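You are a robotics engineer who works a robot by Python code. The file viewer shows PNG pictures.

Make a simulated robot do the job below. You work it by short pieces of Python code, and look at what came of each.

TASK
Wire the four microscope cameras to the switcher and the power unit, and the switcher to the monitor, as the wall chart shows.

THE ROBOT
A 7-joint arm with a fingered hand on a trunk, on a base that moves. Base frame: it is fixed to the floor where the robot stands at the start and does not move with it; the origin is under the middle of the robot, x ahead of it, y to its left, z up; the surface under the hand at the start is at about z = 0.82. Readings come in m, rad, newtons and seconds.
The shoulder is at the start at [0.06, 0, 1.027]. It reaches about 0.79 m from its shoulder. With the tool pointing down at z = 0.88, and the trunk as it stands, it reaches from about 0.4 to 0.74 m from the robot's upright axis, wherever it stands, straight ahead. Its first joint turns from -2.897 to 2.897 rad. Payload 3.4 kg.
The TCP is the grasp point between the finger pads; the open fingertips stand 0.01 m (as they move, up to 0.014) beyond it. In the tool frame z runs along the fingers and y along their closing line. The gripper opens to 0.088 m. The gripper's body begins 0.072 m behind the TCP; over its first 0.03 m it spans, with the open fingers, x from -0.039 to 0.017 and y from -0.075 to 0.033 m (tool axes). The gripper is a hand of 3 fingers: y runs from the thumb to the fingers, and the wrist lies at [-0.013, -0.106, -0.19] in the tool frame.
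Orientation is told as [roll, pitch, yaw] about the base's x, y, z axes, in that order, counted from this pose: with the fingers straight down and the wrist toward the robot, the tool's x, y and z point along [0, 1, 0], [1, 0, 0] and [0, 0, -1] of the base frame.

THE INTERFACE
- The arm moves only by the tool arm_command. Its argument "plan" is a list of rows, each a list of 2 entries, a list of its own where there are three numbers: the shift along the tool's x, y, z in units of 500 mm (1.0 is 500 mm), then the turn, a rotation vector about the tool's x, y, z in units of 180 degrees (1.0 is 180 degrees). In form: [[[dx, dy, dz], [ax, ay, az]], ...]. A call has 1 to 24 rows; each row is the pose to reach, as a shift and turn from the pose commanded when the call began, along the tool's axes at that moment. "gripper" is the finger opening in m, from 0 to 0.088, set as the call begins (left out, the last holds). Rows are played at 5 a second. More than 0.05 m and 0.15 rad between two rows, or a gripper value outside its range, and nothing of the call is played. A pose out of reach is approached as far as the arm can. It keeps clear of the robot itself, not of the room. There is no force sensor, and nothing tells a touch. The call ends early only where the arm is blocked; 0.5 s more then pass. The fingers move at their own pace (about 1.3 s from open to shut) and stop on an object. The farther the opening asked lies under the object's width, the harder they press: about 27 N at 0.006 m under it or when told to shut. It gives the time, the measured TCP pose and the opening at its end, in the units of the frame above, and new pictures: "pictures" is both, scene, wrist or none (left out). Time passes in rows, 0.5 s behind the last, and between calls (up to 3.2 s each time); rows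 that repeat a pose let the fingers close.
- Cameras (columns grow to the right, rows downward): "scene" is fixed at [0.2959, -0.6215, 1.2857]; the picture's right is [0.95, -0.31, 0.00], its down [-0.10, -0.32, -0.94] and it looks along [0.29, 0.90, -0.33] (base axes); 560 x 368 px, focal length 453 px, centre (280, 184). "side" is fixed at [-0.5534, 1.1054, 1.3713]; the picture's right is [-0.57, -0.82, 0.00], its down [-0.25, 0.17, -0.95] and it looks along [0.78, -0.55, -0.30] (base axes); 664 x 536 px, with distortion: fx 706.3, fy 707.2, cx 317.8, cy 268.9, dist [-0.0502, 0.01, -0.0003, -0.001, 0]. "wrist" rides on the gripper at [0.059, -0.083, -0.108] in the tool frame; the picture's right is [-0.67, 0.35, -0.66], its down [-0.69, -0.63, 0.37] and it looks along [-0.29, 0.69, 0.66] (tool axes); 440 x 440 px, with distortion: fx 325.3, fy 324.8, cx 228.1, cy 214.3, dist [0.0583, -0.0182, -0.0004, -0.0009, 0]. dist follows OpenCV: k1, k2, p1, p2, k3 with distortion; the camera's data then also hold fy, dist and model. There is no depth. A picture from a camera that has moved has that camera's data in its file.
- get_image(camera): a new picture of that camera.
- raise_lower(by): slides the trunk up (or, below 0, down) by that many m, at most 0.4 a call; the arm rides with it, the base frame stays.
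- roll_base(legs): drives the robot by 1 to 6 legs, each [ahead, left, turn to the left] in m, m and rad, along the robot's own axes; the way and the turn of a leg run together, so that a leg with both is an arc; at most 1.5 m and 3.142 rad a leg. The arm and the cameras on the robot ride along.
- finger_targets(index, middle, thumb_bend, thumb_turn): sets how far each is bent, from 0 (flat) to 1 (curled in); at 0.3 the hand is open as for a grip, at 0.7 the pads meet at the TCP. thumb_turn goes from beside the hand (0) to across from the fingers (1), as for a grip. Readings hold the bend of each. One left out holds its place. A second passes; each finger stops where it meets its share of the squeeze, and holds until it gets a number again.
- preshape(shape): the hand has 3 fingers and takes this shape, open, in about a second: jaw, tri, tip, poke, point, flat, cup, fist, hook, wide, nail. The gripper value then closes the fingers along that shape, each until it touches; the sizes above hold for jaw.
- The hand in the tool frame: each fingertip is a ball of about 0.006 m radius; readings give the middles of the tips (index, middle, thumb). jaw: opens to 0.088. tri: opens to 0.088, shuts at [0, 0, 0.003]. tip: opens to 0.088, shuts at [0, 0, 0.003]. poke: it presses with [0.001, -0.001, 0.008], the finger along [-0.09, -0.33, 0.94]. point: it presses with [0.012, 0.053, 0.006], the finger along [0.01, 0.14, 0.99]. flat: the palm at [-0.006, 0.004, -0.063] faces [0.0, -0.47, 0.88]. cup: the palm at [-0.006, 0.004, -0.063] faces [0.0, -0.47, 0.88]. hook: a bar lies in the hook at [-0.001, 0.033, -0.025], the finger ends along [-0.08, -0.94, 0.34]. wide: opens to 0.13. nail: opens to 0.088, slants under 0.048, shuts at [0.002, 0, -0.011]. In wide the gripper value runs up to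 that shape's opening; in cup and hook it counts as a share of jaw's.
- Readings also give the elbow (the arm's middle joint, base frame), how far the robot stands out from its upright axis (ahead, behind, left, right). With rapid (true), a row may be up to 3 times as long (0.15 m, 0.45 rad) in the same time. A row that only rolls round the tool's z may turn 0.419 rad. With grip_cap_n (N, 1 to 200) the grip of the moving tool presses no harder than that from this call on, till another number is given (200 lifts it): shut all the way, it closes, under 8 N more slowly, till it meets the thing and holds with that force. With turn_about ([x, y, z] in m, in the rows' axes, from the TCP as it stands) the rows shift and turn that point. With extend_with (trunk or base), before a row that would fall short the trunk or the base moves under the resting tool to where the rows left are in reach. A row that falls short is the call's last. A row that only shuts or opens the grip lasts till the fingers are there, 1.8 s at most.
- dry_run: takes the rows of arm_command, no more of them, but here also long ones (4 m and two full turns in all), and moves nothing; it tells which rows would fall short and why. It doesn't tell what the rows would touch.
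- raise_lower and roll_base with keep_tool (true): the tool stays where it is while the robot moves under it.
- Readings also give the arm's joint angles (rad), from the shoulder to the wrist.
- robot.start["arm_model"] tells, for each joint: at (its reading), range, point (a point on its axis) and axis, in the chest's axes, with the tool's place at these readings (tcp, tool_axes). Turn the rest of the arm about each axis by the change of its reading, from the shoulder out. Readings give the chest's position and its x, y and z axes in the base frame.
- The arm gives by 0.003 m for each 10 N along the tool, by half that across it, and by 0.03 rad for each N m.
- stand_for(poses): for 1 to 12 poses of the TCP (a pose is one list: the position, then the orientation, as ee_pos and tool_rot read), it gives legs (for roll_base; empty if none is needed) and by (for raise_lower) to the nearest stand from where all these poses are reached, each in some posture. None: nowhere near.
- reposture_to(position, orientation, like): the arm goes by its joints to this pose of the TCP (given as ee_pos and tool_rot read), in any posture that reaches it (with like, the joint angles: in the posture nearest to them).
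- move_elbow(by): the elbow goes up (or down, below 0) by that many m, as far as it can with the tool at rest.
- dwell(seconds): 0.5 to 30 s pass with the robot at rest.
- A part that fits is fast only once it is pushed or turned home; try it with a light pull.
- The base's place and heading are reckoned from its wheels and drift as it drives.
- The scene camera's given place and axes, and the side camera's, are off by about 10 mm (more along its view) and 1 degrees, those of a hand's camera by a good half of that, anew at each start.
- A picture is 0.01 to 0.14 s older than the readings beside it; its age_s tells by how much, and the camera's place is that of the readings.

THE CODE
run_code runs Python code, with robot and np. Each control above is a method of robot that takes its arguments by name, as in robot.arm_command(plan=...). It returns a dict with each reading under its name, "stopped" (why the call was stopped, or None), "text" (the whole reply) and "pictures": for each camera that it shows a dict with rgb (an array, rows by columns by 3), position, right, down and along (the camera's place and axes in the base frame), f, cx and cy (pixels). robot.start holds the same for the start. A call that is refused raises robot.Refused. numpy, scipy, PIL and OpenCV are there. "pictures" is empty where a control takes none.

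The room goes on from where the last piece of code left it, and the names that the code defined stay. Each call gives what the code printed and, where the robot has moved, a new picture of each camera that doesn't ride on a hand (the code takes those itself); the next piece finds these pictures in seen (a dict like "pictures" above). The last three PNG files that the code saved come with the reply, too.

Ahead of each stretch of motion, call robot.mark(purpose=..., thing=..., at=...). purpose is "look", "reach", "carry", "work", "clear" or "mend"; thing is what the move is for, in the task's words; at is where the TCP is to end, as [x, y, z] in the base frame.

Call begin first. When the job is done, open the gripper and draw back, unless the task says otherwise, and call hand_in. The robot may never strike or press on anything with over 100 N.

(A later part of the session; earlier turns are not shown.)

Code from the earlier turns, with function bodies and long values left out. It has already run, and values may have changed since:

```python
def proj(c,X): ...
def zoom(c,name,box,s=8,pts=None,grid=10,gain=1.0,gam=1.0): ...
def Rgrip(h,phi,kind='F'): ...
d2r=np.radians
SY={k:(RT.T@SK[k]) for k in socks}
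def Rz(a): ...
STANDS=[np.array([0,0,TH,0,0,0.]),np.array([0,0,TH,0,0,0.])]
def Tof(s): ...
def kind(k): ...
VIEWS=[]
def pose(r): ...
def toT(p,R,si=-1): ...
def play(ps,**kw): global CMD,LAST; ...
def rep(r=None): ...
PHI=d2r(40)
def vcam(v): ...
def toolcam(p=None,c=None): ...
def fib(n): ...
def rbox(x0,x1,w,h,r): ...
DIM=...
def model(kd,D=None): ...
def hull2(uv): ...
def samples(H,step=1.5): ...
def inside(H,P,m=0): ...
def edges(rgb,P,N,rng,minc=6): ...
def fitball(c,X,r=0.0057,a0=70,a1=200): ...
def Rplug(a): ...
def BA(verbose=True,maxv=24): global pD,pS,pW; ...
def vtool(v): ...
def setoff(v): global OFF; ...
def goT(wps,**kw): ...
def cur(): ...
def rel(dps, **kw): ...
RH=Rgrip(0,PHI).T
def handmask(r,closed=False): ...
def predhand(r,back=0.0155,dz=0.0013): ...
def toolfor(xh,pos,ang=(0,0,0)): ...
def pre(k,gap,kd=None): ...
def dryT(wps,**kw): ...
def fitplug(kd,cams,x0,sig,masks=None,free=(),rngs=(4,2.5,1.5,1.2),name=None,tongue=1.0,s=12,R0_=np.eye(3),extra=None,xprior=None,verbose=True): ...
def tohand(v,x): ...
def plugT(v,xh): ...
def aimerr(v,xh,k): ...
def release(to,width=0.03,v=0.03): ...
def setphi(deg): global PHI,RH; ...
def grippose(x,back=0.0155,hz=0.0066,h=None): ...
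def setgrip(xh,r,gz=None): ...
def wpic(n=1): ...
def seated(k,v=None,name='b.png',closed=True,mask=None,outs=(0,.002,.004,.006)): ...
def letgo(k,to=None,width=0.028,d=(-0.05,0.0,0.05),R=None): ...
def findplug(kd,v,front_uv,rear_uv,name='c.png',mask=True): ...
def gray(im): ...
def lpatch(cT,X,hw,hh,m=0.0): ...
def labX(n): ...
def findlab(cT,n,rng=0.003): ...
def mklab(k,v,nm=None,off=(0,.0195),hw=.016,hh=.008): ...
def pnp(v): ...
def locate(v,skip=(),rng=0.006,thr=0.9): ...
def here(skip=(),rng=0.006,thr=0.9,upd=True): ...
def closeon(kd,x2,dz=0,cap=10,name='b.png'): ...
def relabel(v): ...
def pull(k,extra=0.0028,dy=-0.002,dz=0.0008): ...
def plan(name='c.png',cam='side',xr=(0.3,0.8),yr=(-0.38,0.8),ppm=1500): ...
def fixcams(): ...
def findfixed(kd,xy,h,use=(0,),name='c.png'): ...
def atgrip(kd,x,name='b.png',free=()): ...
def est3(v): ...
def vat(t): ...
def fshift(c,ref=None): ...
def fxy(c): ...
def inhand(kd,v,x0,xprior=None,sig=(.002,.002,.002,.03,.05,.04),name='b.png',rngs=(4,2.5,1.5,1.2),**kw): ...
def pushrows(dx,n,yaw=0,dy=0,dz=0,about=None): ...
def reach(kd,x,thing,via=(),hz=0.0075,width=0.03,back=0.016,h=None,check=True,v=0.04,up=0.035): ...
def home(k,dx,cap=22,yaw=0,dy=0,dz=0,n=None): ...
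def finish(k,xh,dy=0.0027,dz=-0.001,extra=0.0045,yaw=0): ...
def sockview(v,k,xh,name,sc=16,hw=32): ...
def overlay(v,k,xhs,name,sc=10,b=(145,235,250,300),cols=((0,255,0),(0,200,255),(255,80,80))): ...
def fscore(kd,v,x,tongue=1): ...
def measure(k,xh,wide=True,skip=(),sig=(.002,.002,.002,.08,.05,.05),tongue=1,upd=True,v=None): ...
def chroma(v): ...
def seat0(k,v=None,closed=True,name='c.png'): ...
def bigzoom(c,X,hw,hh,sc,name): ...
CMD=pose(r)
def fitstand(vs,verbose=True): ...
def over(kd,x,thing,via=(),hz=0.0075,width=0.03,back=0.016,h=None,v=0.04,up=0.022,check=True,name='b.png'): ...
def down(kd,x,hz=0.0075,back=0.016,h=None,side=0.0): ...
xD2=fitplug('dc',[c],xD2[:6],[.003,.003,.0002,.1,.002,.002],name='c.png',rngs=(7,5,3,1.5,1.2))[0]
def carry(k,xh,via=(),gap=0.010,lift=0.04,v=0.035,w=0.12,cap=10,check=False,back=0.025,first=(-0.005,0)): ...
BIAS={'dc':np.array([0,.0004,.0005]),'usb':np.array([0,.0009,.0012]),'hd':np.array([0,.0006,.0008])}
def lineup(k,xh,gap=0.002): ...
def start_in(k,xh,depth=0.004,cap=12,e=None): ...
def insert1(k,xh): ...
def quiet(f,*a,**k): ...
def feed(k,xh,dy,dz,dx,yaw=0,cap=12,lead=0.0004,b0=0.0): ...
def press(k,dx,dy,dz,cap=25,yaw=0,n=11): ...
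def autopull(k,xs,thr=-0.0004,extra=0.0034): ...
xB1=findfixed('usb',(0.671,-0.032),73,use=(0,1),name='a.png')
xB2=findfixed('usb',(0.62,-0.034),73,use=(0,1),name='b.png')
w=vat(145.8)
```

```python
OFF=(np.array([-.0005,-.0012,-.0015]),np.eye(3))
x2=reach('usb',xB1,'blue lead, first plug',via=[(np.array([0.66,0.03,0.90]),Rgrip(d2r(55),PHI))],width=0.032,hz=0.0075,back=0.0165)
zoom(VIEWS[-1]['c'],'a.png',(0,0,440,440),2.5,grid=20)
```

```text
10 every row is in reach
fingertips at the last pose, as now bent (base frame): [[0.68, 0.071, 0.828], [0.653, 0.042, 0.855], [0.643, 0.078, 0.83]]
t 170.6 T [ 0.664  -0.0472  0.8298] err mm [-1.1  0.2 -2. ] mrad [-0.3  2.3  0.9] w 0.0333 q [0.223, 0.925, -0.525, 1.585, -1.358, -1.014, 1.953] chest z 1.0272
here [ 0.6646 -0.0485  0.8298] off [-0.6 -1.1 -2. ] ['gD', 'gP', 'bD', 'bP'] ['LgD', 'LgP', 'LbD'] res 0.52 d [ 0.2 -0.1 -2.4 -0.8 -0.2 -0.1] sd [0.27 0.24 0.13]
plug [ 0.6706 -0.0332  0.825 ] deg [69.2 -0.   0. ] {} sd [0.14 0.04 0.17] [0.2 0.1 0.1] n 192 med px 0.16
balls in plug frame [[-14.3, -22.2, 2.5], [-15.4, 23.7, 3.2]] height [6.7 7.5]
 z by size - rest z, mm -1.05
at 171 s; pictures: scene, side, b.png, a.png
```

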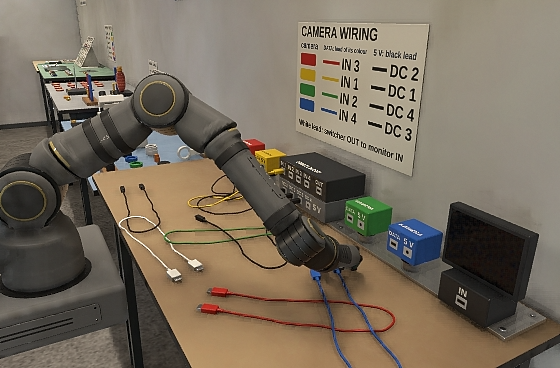

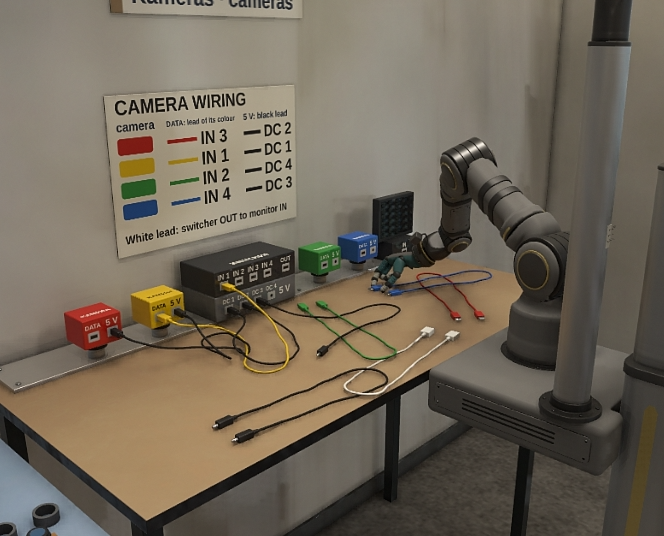

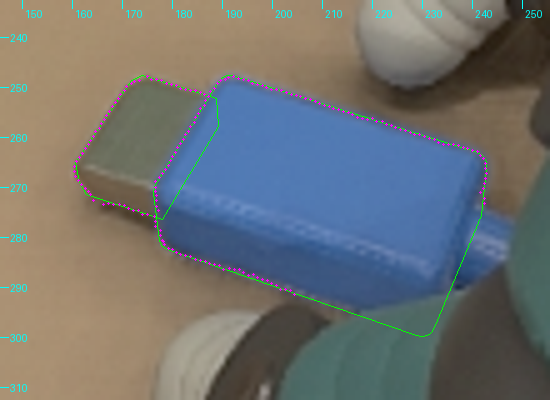

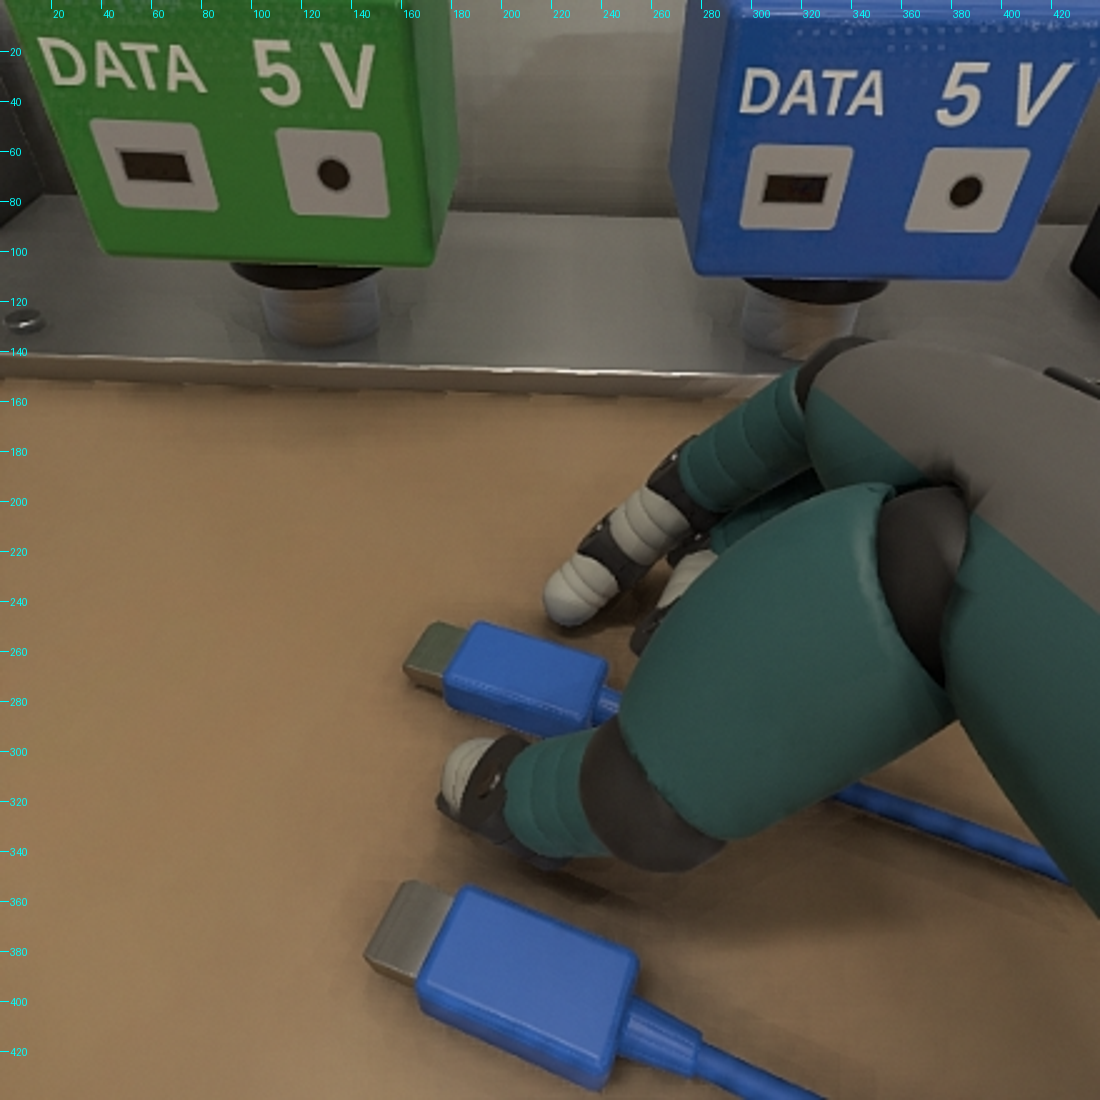

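```python
w=VIEWS[-1];c=vcam(w)
for k in w['o']: print(k,(w['o'][k]-proj(c,SY[k])[0]).round(2),end=' ')
for k in('gD','gP','bD','bP'): mklab(k,w)
xB2=fitplug('usb',[c],xB2,[.003,.003,.0002,.1,.002,.002],[handmask(w['r'])],name=None,rngs=(7,5,3,1.5,1.2))[0]
xh=closeon('usb',x2,0.0,cap=10)
def biasof(kd,xh):
    w=VIEWS[-1];x=quiet(inhand,kd,w,xh,sig=(.002,.002,.002,.08,.05,.05),rngs=(1.5,1.2),name=None)
    tip=lambda x:x[:3]+RH@Rplug(x[3:6])@[DIM[kd]['tl'],0,0]
    b=RH.T@(tip(x)-tip(xh));b0=RH.T@(x[:3]-xh[:3]);print(' bias tip',(b*1e3).round(2),'face',(b0*1e3).round(2),'deg',np.degrees(x[3:]-xh[3:]).round(1));return b
b=biasof('usb',xh)
carry('bD',xh,[],check=True,lift=0.045)
```

```text
gD [0.16 0.04] gP [0.13 0.11] bD [ 0.06 -0.02] bP [-0.03  0.02] plug [ 0.6196 -0.0355  0.8253] deg [68.9  0.  -0. ] {} sd [0.05 0.03 0.12] [0.1 0.1 0.1] n 326 med px 0.14
t 172.7 T [ 0.665  -0.0458  0.8302] err mm [-0.2  1.6 -1.6] mrad [-0.3  2.3  0.9] w 0.0133 q [0.222, 0.925, -0.525, 1.587, -1.356, -1.014, 1.953] chest z 1.0272
[[0.0009, 0.0105, 0.0028], [-0.0071, -0.0028, -0.0466], [0.0001, -0.0128, 0.0019]] [2.9 0.  0.3]
here [ 0.6649 -0.0475  0.8295] off [-0.6 -1.1 -2. ] ['gD', 'gP', 'bD', 'bP'] ['LgD', 'LgP', 'LbD'] res 0.08 d [ 1.2 -0.7 -1.  -1.2 -1.3  0.1] sd [0.27 0.27 0.14]
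plug [ 0.6691 -0.0323  0.825 ] deg [71.9  0.2 -0.1] {} sd [0.12 0.04 0.14] [0.3 0.4 1. ] n 138 med px 0.13
 in hand [ 0.0087 -0.0013  0.0139] [ 1.8  0.1 -0.2] balls [[-13.6, -11.4, 2.9], [-14.1, 12.0, 3.1]] {'g': array([-0.0138,  0.    ,  0.003 ]), 'z': np.float64(0.002355782893080246)}
 bias tip [-0.07  0.04  0.07] face [-0.07  0.11  0.14] deg [-0.4  0.5 -0.3]
13 every row is in reach
fingertips at the last pose, as now bent (base frame): [[0.735, 0.019, 0.886], [0.694, 0.026, 0.917], [0.73, 0.042, 0.886]]
at 173 s; pictures: scene, side, b.png
```

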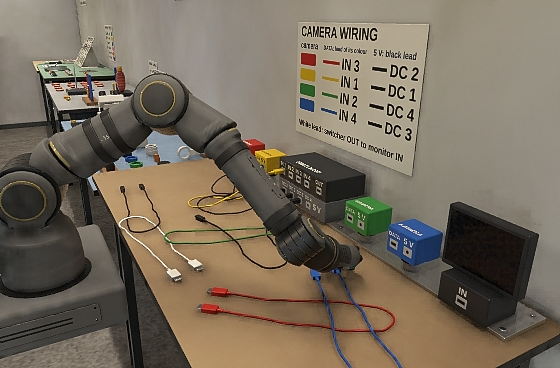

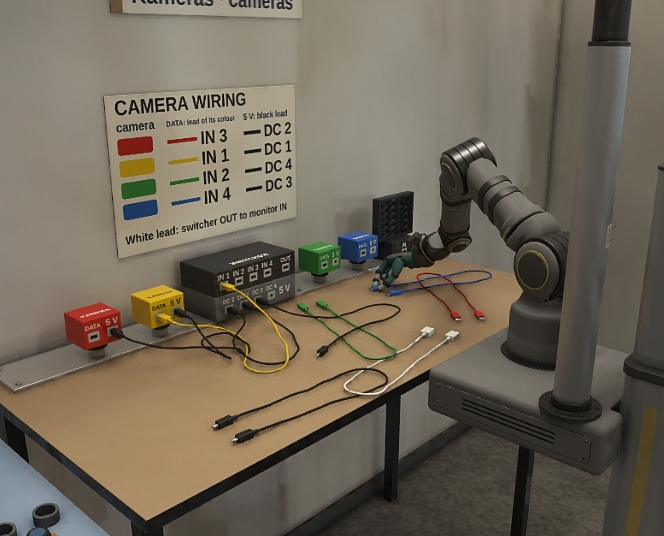

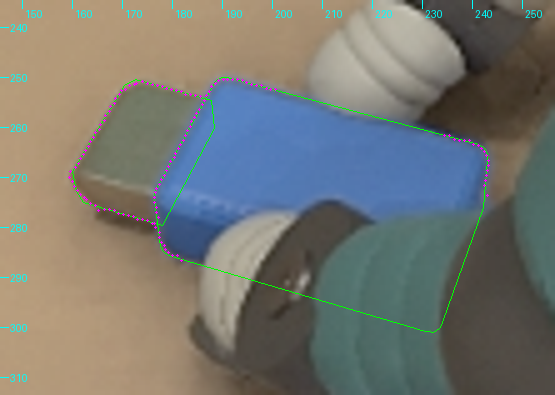

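```python
OFF=(np.array([-.0005,-.0012,-.0018]),np.eye(3));BIAS['usb']=np.zeros(3)
xc=xh.copy();xc[4]=d2r(-3)
r=carry('bD',xc,[],lift=0.045,first=(0.0,-0.005))
xh=measure('bD',xh)
```

```text
t 175.8 T [ 0.7253 -0.1021  0.887 ] err mm [-0.7  0.4 -2.3] mrad [ 1.4  1.6 -0.6] w 0.015 q [-0.26, 0.859, -0.71, 1.541, -0.489, 0.232, 2.217] chest z 1.0269
[[0.0009, 0.0105, 0.0028], [-0.0071, -0.0028, -0.0466], [0.0018, -0.013, 0.0022]] [-0.7  0.   2.6]
here [ 0.726  -0.1032  0.8876] off [ 0.  -0.7 -1.6] ['bD', 'bP', 'MON'] ['LbD', 'LbP', 'LMON'] res 0.07 d [ 1.8  0.7 -0.5  0.4 -0.5  0. ] sd [0.2  0.18 0.29]
 scores [0.35 0.66 0.66]
plug [ 0.0102 -0.0007  0.0128] deg [-1.4 -4.8  0.7] {} sd [0.13 0.19 0.26] [0.5 0.6 1.5] n 138 med px 0.13
 balls in plug [[-13.2, -11.5, 2.4], [-13.4, 12.0, 3.2]] y img -0.75 read -1.25 [0.93 0.96] prior res [0.01]
 tip - socket mm [-9.04 -0.49  2.24] plug deg [-3.1 -1.7  0.7]
at 176 s; pictures: scene, side, b.png, a.png
```

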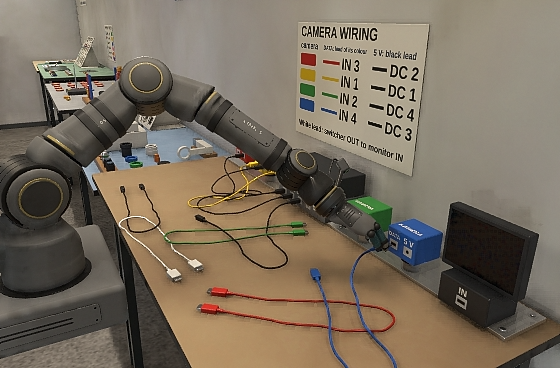

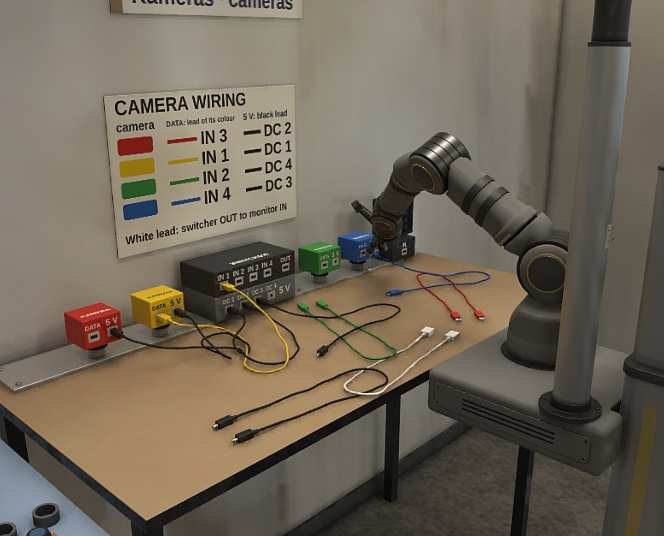

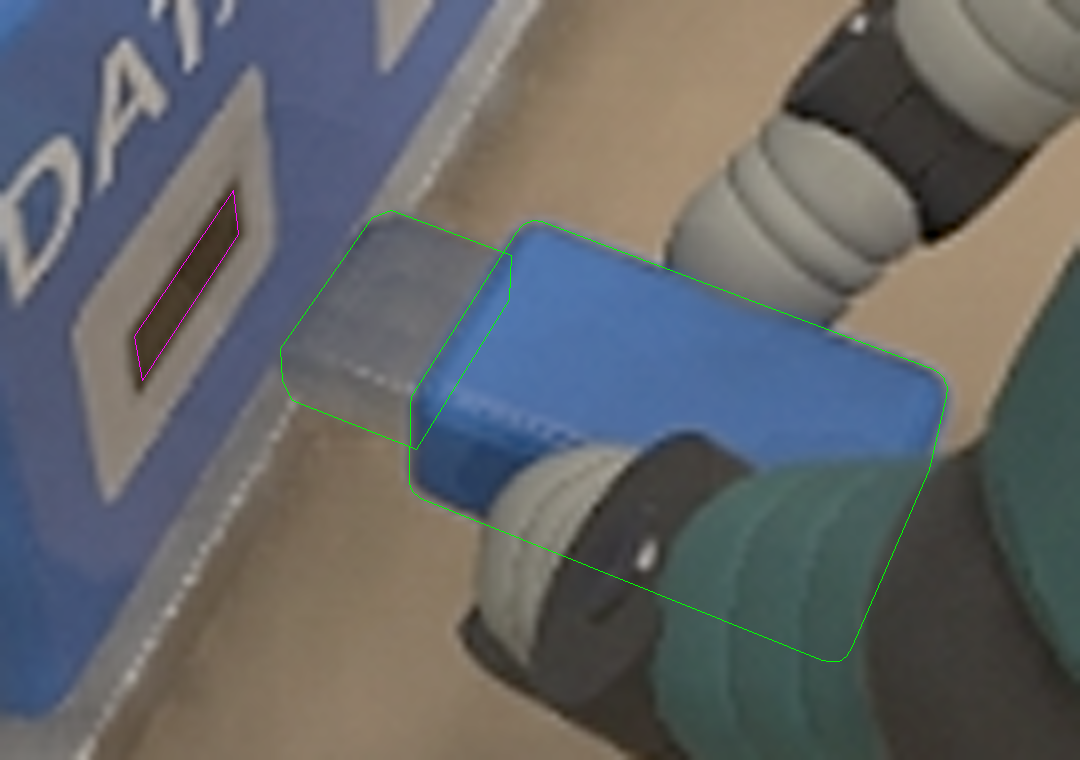

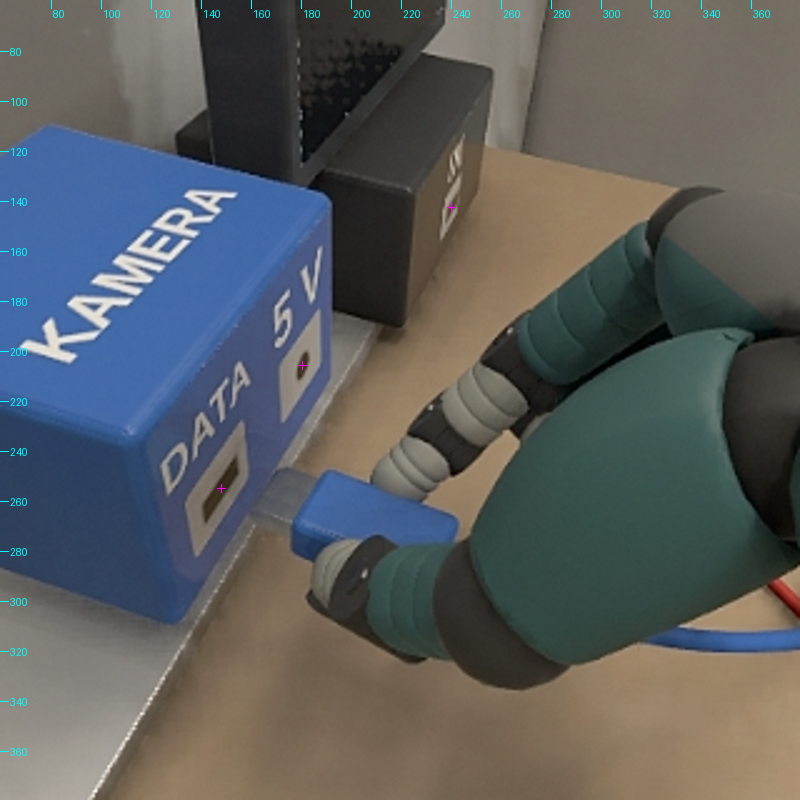

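```python
def insert1(k,xh,depth=0.004):
    x2=lineup(k,xh);e=aimerr(VIEWS[-1],x2,k)-BIAS[kind(k)];e0=aimerr(VIEWS[-1],xh,k)-BIAS[kind(k)]
    if np.hypot(e[1],e[2])<0.003 and np.linalg.norm(e-e0)<0.0009:
        e=(e+e0)/2;return feed(k,x2,-e[1],-e[2],depth-e[0],b0=0.0002)
    print('NOT STARTED');return x2
xh=insert1('bD',xh)
```

```text
t 177.2 T [ 0.7329 -0.1029  0.8862] err mm [-0.3  0.4 -1.6] mrad [-0.2 -4.2  2.7] w 0.0151 q [-0.201, 0.857, -0.651, 1.503, -0.508, 0.232, 2.142] chest z 1.0269
[[0.0009, 0.0105, 0.0028], [-0.0071, -0.0028, -0.0466], [0.0017, -0.013, 0.0026]]
here [ 0.7331 -0.1046  0.886 ] off [-0.1 -1.3 -1.8] ['bP', 'MON'] ['LbD', 'LbP', 'LMON'] res 0.41 d [ 0.2  0.7  0.2 -0.1 -0.5  0.1] sd [0.2  0.17 0.37]
 scores [0.68 0.68 0.68]
plug [ 0.0105 -0.0008  0.0125] deg [-1.2 -6.2  1.8] {} sd [0.1  0.16 0.22] [0.4 0.6 0.9] n 137 med px 0.16
 balls in plug [[-13.2, -11.5, 2.6], [-13.1, 12.0, 2.5]] y img -0.74 read -1.25 [0.92 0.96] prior res [0.01]
 tip - socket mm [-2.05 -0.48  0.52] plug deg [ 0.3 -1.5  1.1]
 tip - socket mm [-2.05 -0.48  0.52] plug deg [ 0.3 -1.5  1.1]
 tip - socket mm [-2.08 -0.62 -0.1 ] plug deg [ 0.1 -0.2 -0.1]
t 178.8 T [ 0.7391 -0.1021  0.8855] err mm [-0.1  0.3 -1.9] mrad [-0.2 -1.2  0.7] w 0.0141 q [-0.188, 0.869, -0.637, 1.471, -0.501, 0.25, 2.133] chest z 1.0269
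[[-0.0003, 0.011, 0.0029], [-0.0065, -0.002, -0.0483], [0.0007, -0.0134, 0.0014]]
here [ 0.7378 -0.1042  0.8854] off [-0.1 -1.3 -1.8] ['bP'] ['LbD', 'LbP', 'LMON'] res 0.11 d [ 0.8  0.9  0.1  0.1 -0.5 -0.2] sd [0.21 0.18 0.38]
 scores [0.38 0.74 0.74]
plug [ 0.0091 -0.0017  0.0113] deg [ 3.1 -6.5  2.1] {} sd [0.19 0.24 0.32] [0.8 1.  1.9] n 74 med px 0.22
 balls in plug [[-13.2, -11.9, 1.9], [-11.9, 12.5, 2.6]] y img -0.70 read -1.20 [0.91 0.93] prior res [0.07]
 tip - socket mm [ 0.84  1.41 -0.01] plug deg [ 4.5 -1.7  1.7]
 give [-1.3 -0.5 -0.2]
at 179 s; pictures: scene, side, b.png, a.png
```

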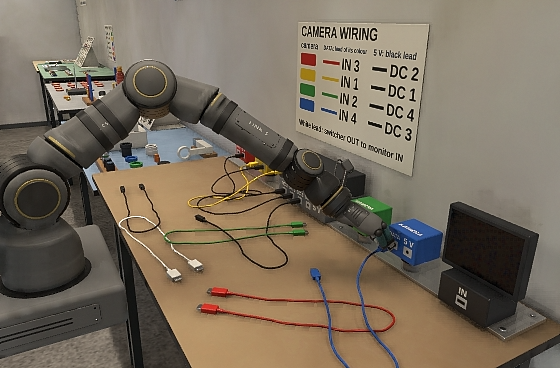

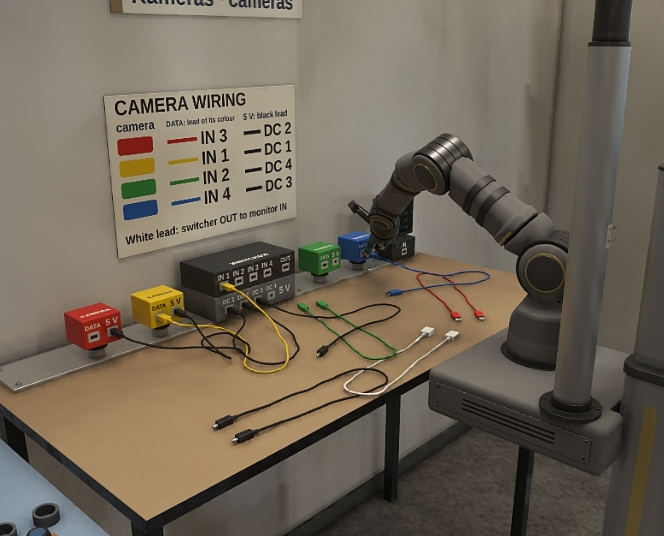

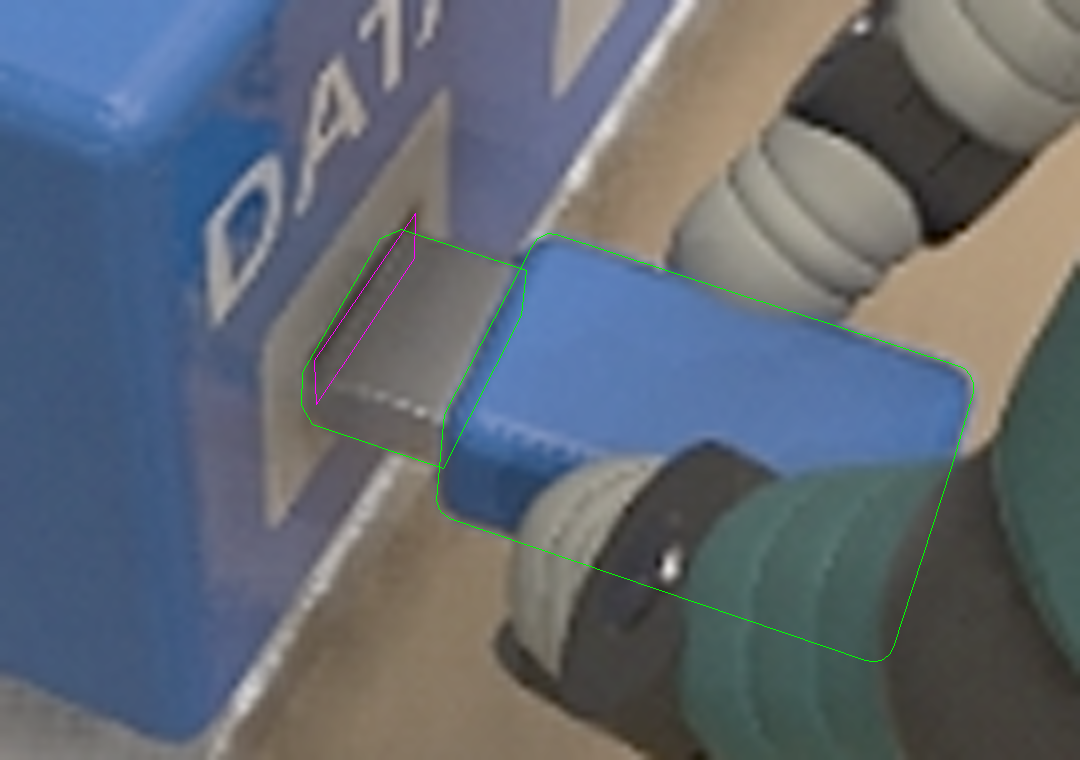

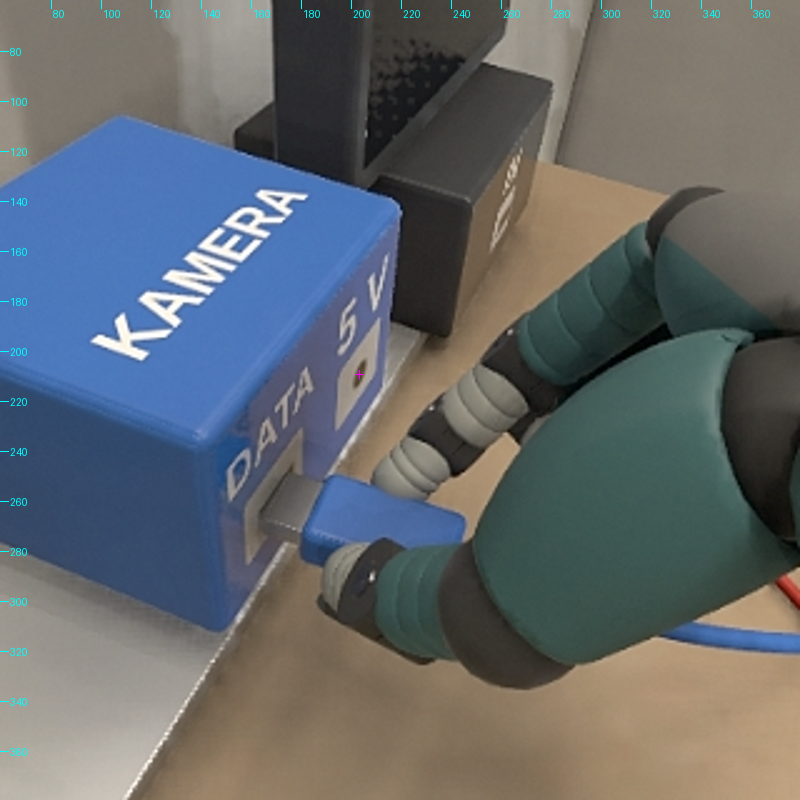

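```python
sockview(VIEWS[-1],'bD',None,'a.png',sc=18);sockview(VIEWS[-2],'bD',None,'b.png',sc=18);c=vcam(VIEWS[-1]);u=proj(c,SY['bD'])[0]
print([((proj(c,SY['bD']+d)[0]-u)*18).round(1) for d in np.eye(3)*.001])
for w in VIEWS[-3:]: print(vtool(w)[0],toT(*pose(w['r']))[0],toT(*w['cmd'])[0])
```

```text
[array([-34.2, -13.2]), array([-18.6,  27.3]), array([ -0.4, -24. ])]
[ 0.726  -0.1032  0.8876] [ 0.7253 -0.1021  0.887 ] [ 0.726  -0.1025  0.8893]
[ 0.7331 -0.1046  0.886 ] [ 0.7329 -0.1029  0.8862] [ 0.7331 -0.1033  0.8878]
[ 0.7378 -0.1042  0.8854] [ 0.7391 -0.1021  0.8855] [ 0.7392 -0.1024  0.8874]
at 179 s; pictures: a.png, b.png
```

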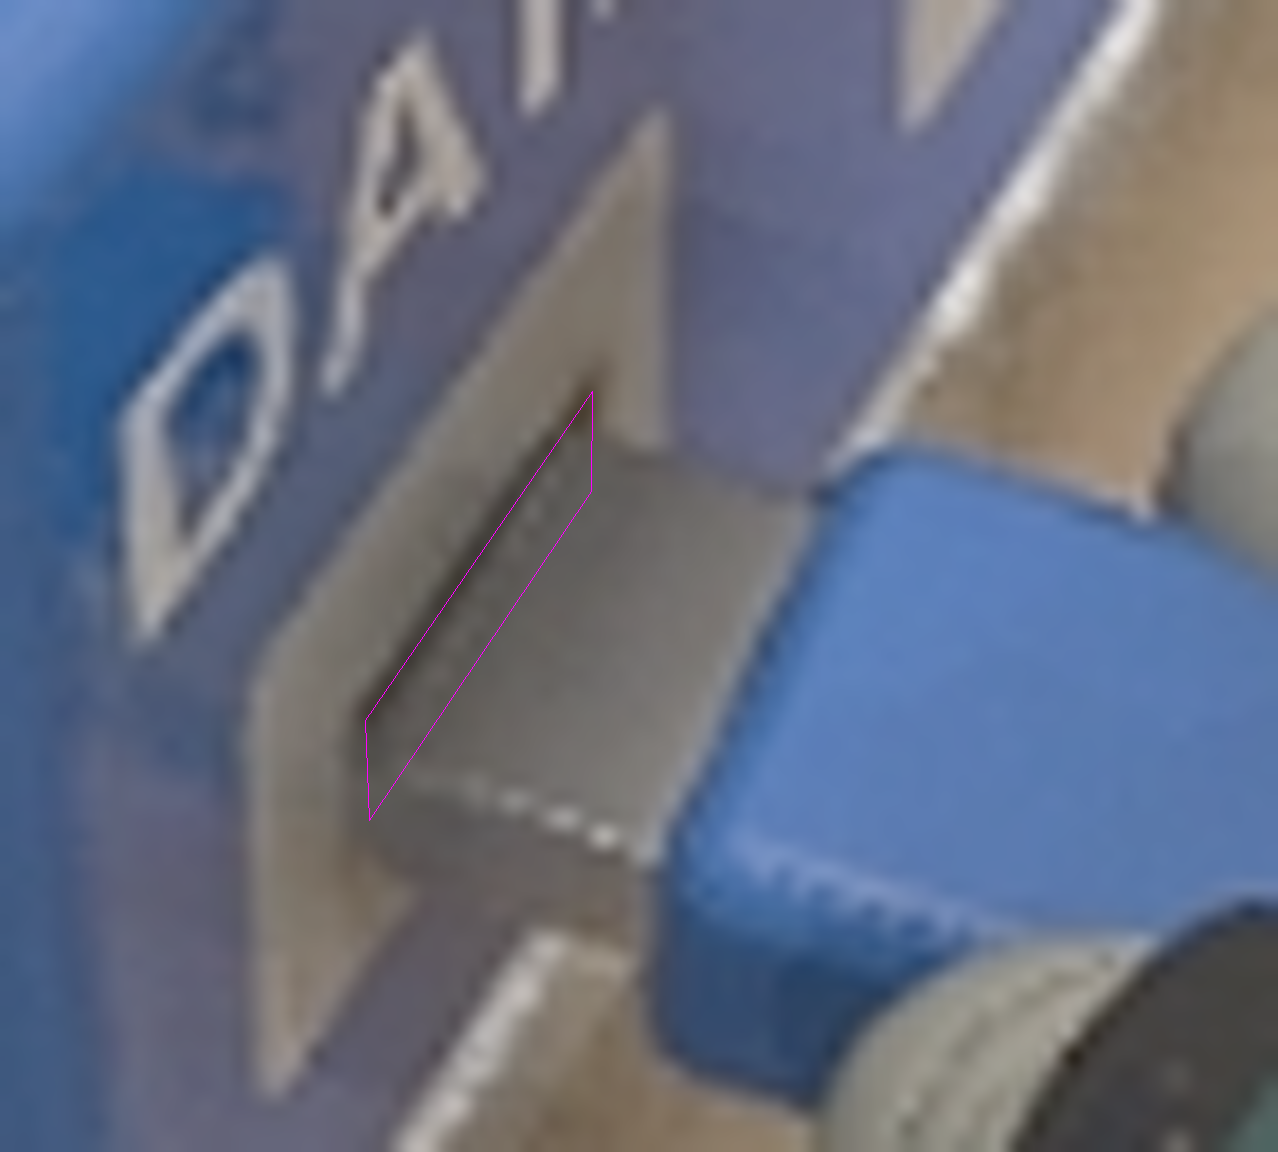

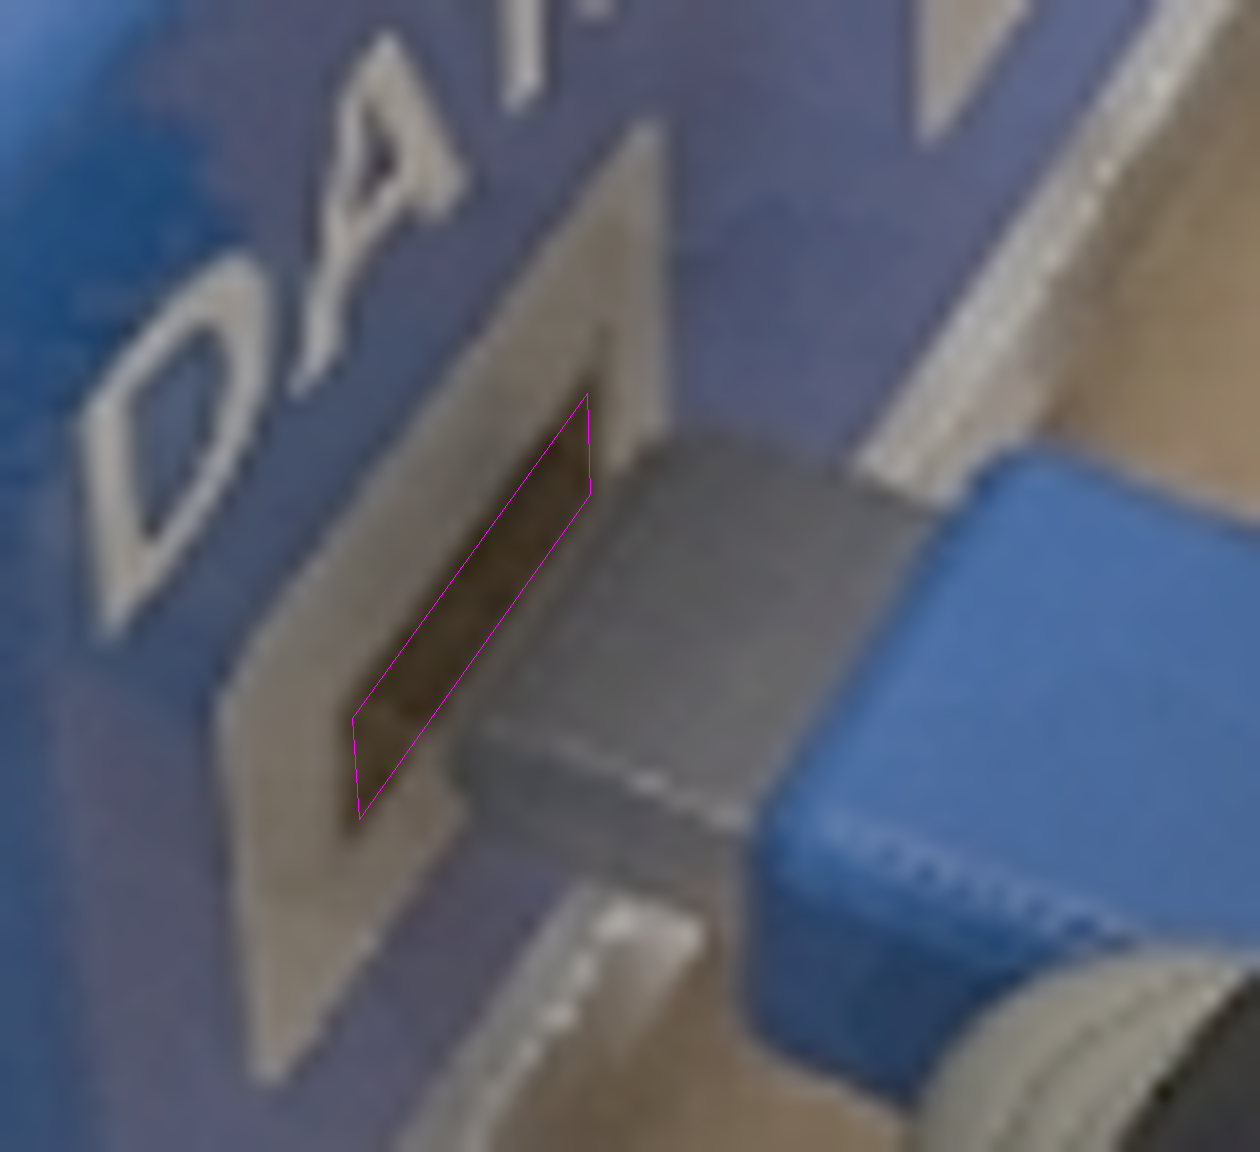

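```python
xh=feed('bD',xh,-0.0007,0.0009,0.0005,yaw=-1.5,b0=-0.0032) if False else xh
def wiggle(k,xh,dy,dz,yaw=0,b=0.0035,dx=0.0005,cap=12):
    Rr=Tof(STANDS[-1])[0];pv=CMD[0]+CMD[1]@(xh[:3]+RH@Rplug(xh[3:6])@[DIM[kind(k)]['tl'],0,0]);Q=Rz(d2r(yaw))
    ps=[(pv+Q@(CMD[0]-pv)+Rr@np.array(d),Q@CMD[1]) for d in[(-b,dy*.6,dz*.6),(-b,dy,dz),(-b*.6,dy,dz),(-b*.25,dy,dz),(dx,dy+.0003,dz-.0001)]]
    r=play(ps,grip_cap_n=cap);rep();print(r['fingertips'])
    x=measure(k,xh,skip=(k,),tongue=0,upd=False,sig=(.002,.002,.002,.06,.04,.04));print(' give',((vtool(VIEWS[-1])[0]-cur()[0])*1e3).round(1));sockview(VIEWS[-1],k,None,'c.png',sc=14);return x
xh=wiggle('bD',xh,-0.0008,0.0008,yaw=-1.5)
```

```text
t 180.5 T [ 0.7369 -0.103   0.8871] err mm [-2.7 -0.7 -1. ] mrad [-2.2  1.8 -2.2] w 0.014 q [-0.199, 0.88, -0.646, 1.454, -0.489, 0.283, 2.15] chest z 1.0269
[[-0.0003, 0.011, 0.0029], [-0.0065, -0.002, -0.0483], [-0.0001, -0.012, 0.0024]]
here [ 0.7384 -0.1039  0.8866] off [-0.1 -1.3 -1.8] ['bP'] ['LbD', 'LbP', 'LMON'] res 0.21 d [-1.2  0.   0.3  0.1 -0.4  0.3] sd [0.2  0.19 0.39]
 scores [0.84 0.84 0.84]
plug [ 0.0084 -0.0014  0.012 ] deg [ 4.2 -4.6  3.2] {} sd [0.18 0.23 0.31] [0.7 0.9 1.8] n 74 med px 0.12
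 balls in plug [[-13.3, -11.3, 2.6], [-11.8, 11.6, 1.7]] y img -0.29 read -0.50 [0.92 0.94] prior res [0.04]
 tip - socket mm [ 1.28  0.97 -0.08] plug deg [3.9 0.2 2.8]
 give [-1.2 -0.3  0.3]
at 180 s; pictures: scene, side, b.png, a.png, c.png
```

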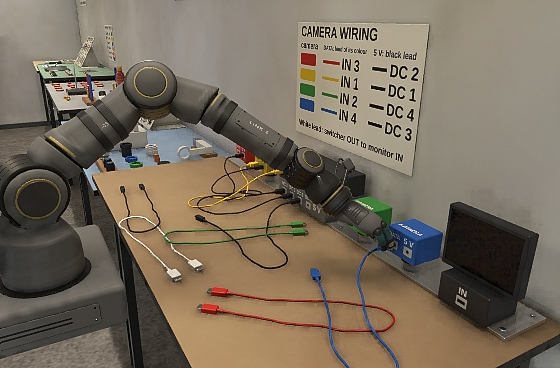

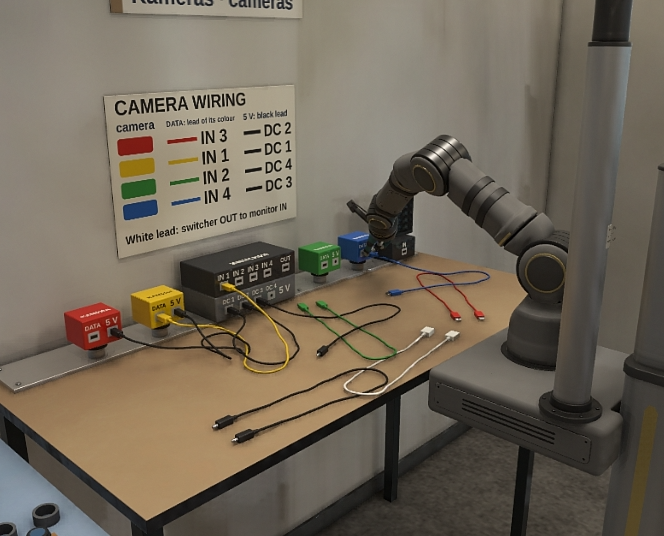

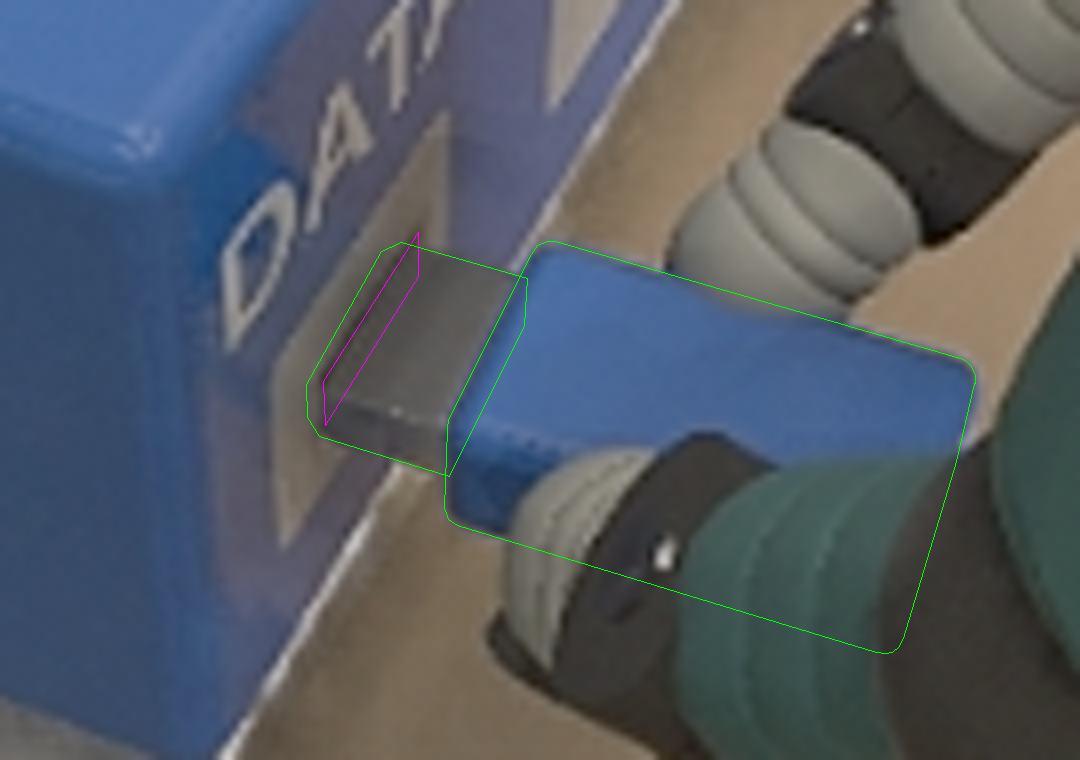

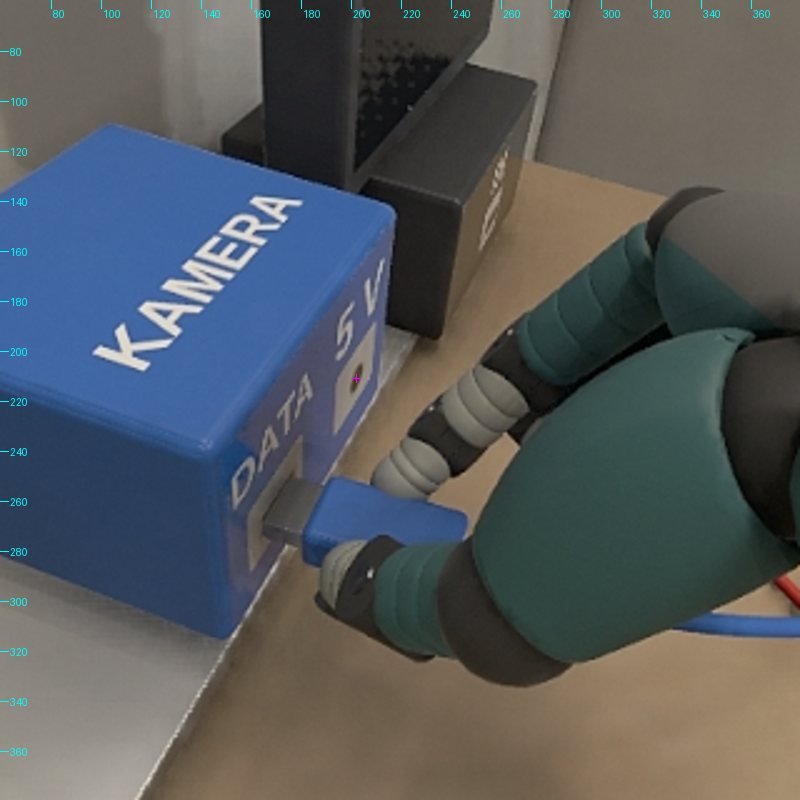

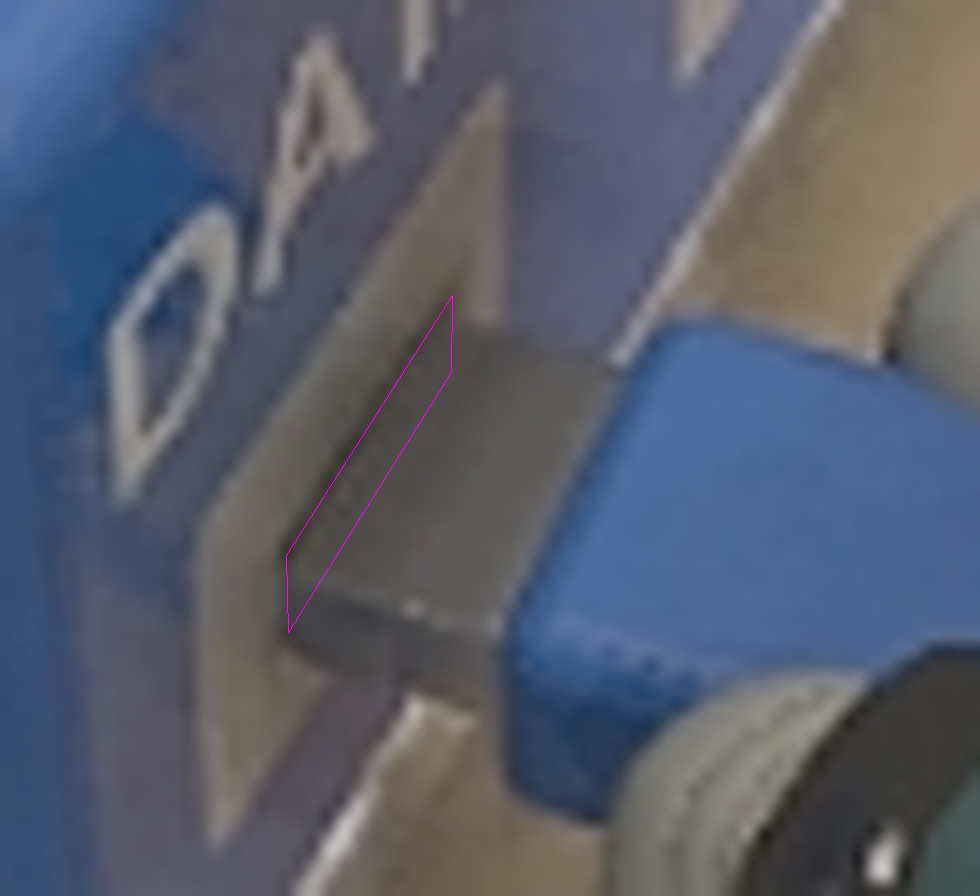

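```python
r=play(pushrows(0.004,4,0,0.0006,-0.0004),grip_cap_n=24);rep();print(r['fingertips'])
xh=measure('bD',xh,skip=('bD',),tongue=0,upd=False,sig=(.002,.002,.002,.06,.04,.04));print(' give',((vtool(VIEWS[-1])[0]-cur()[0])*1e3).round(1));sockview(VIEWS[-1],'bD',None,'c.png',sc=14)
```

```text
t 181.6 T [ 0.7393 -0.1035  0.8868] err mm [-4.4 -1.7 -0.9] mrad [-2.2  0.8 -5.1] w 0.0121 q [-0.194, 0.887, -0.641, 1.438, -0.485, 0.293, 2.147] chest z 1.0271
[[0.0005, 0.0105, 0.0033], [-0.0065, -0.002, -0.0483], [-0.0001, -0.012, 0.0024]]
here [ 0.7404 -0.1043  0.8861] off [-0.1 -1.3 -1.8] ['bP'] ['LbD', 'LbP', 'LMON'] res 0.19 d [ 0.8  0.8 -0.1 -0.  -0.4 -0.4] sd [0.21 0.19 0.4 ]
 scores [0.83 0.6  0.6 ]
plug [ 0.0081 -0.001   0.0116] deg [ 3.8 -4.7  3.4] {} sd [0.18 0.22 0.3 ] [0.7 0.9 1.8] n 71 med px 0.12
 balls in plug [[-11.8, -10.6, 2.6], [-11.3, 11.9, 1.5]] y img 0.44 read -0.75 [0.91 0.97] prior res [0.02]
 tip - socket mm [ 2.9   0.04 -0.41] plug deg [3.3 0.1 3. ]
 give [-3.1 -1.3  0.2]
at 182 s; pictures: scene, side, b.png, a.png, c.png
```

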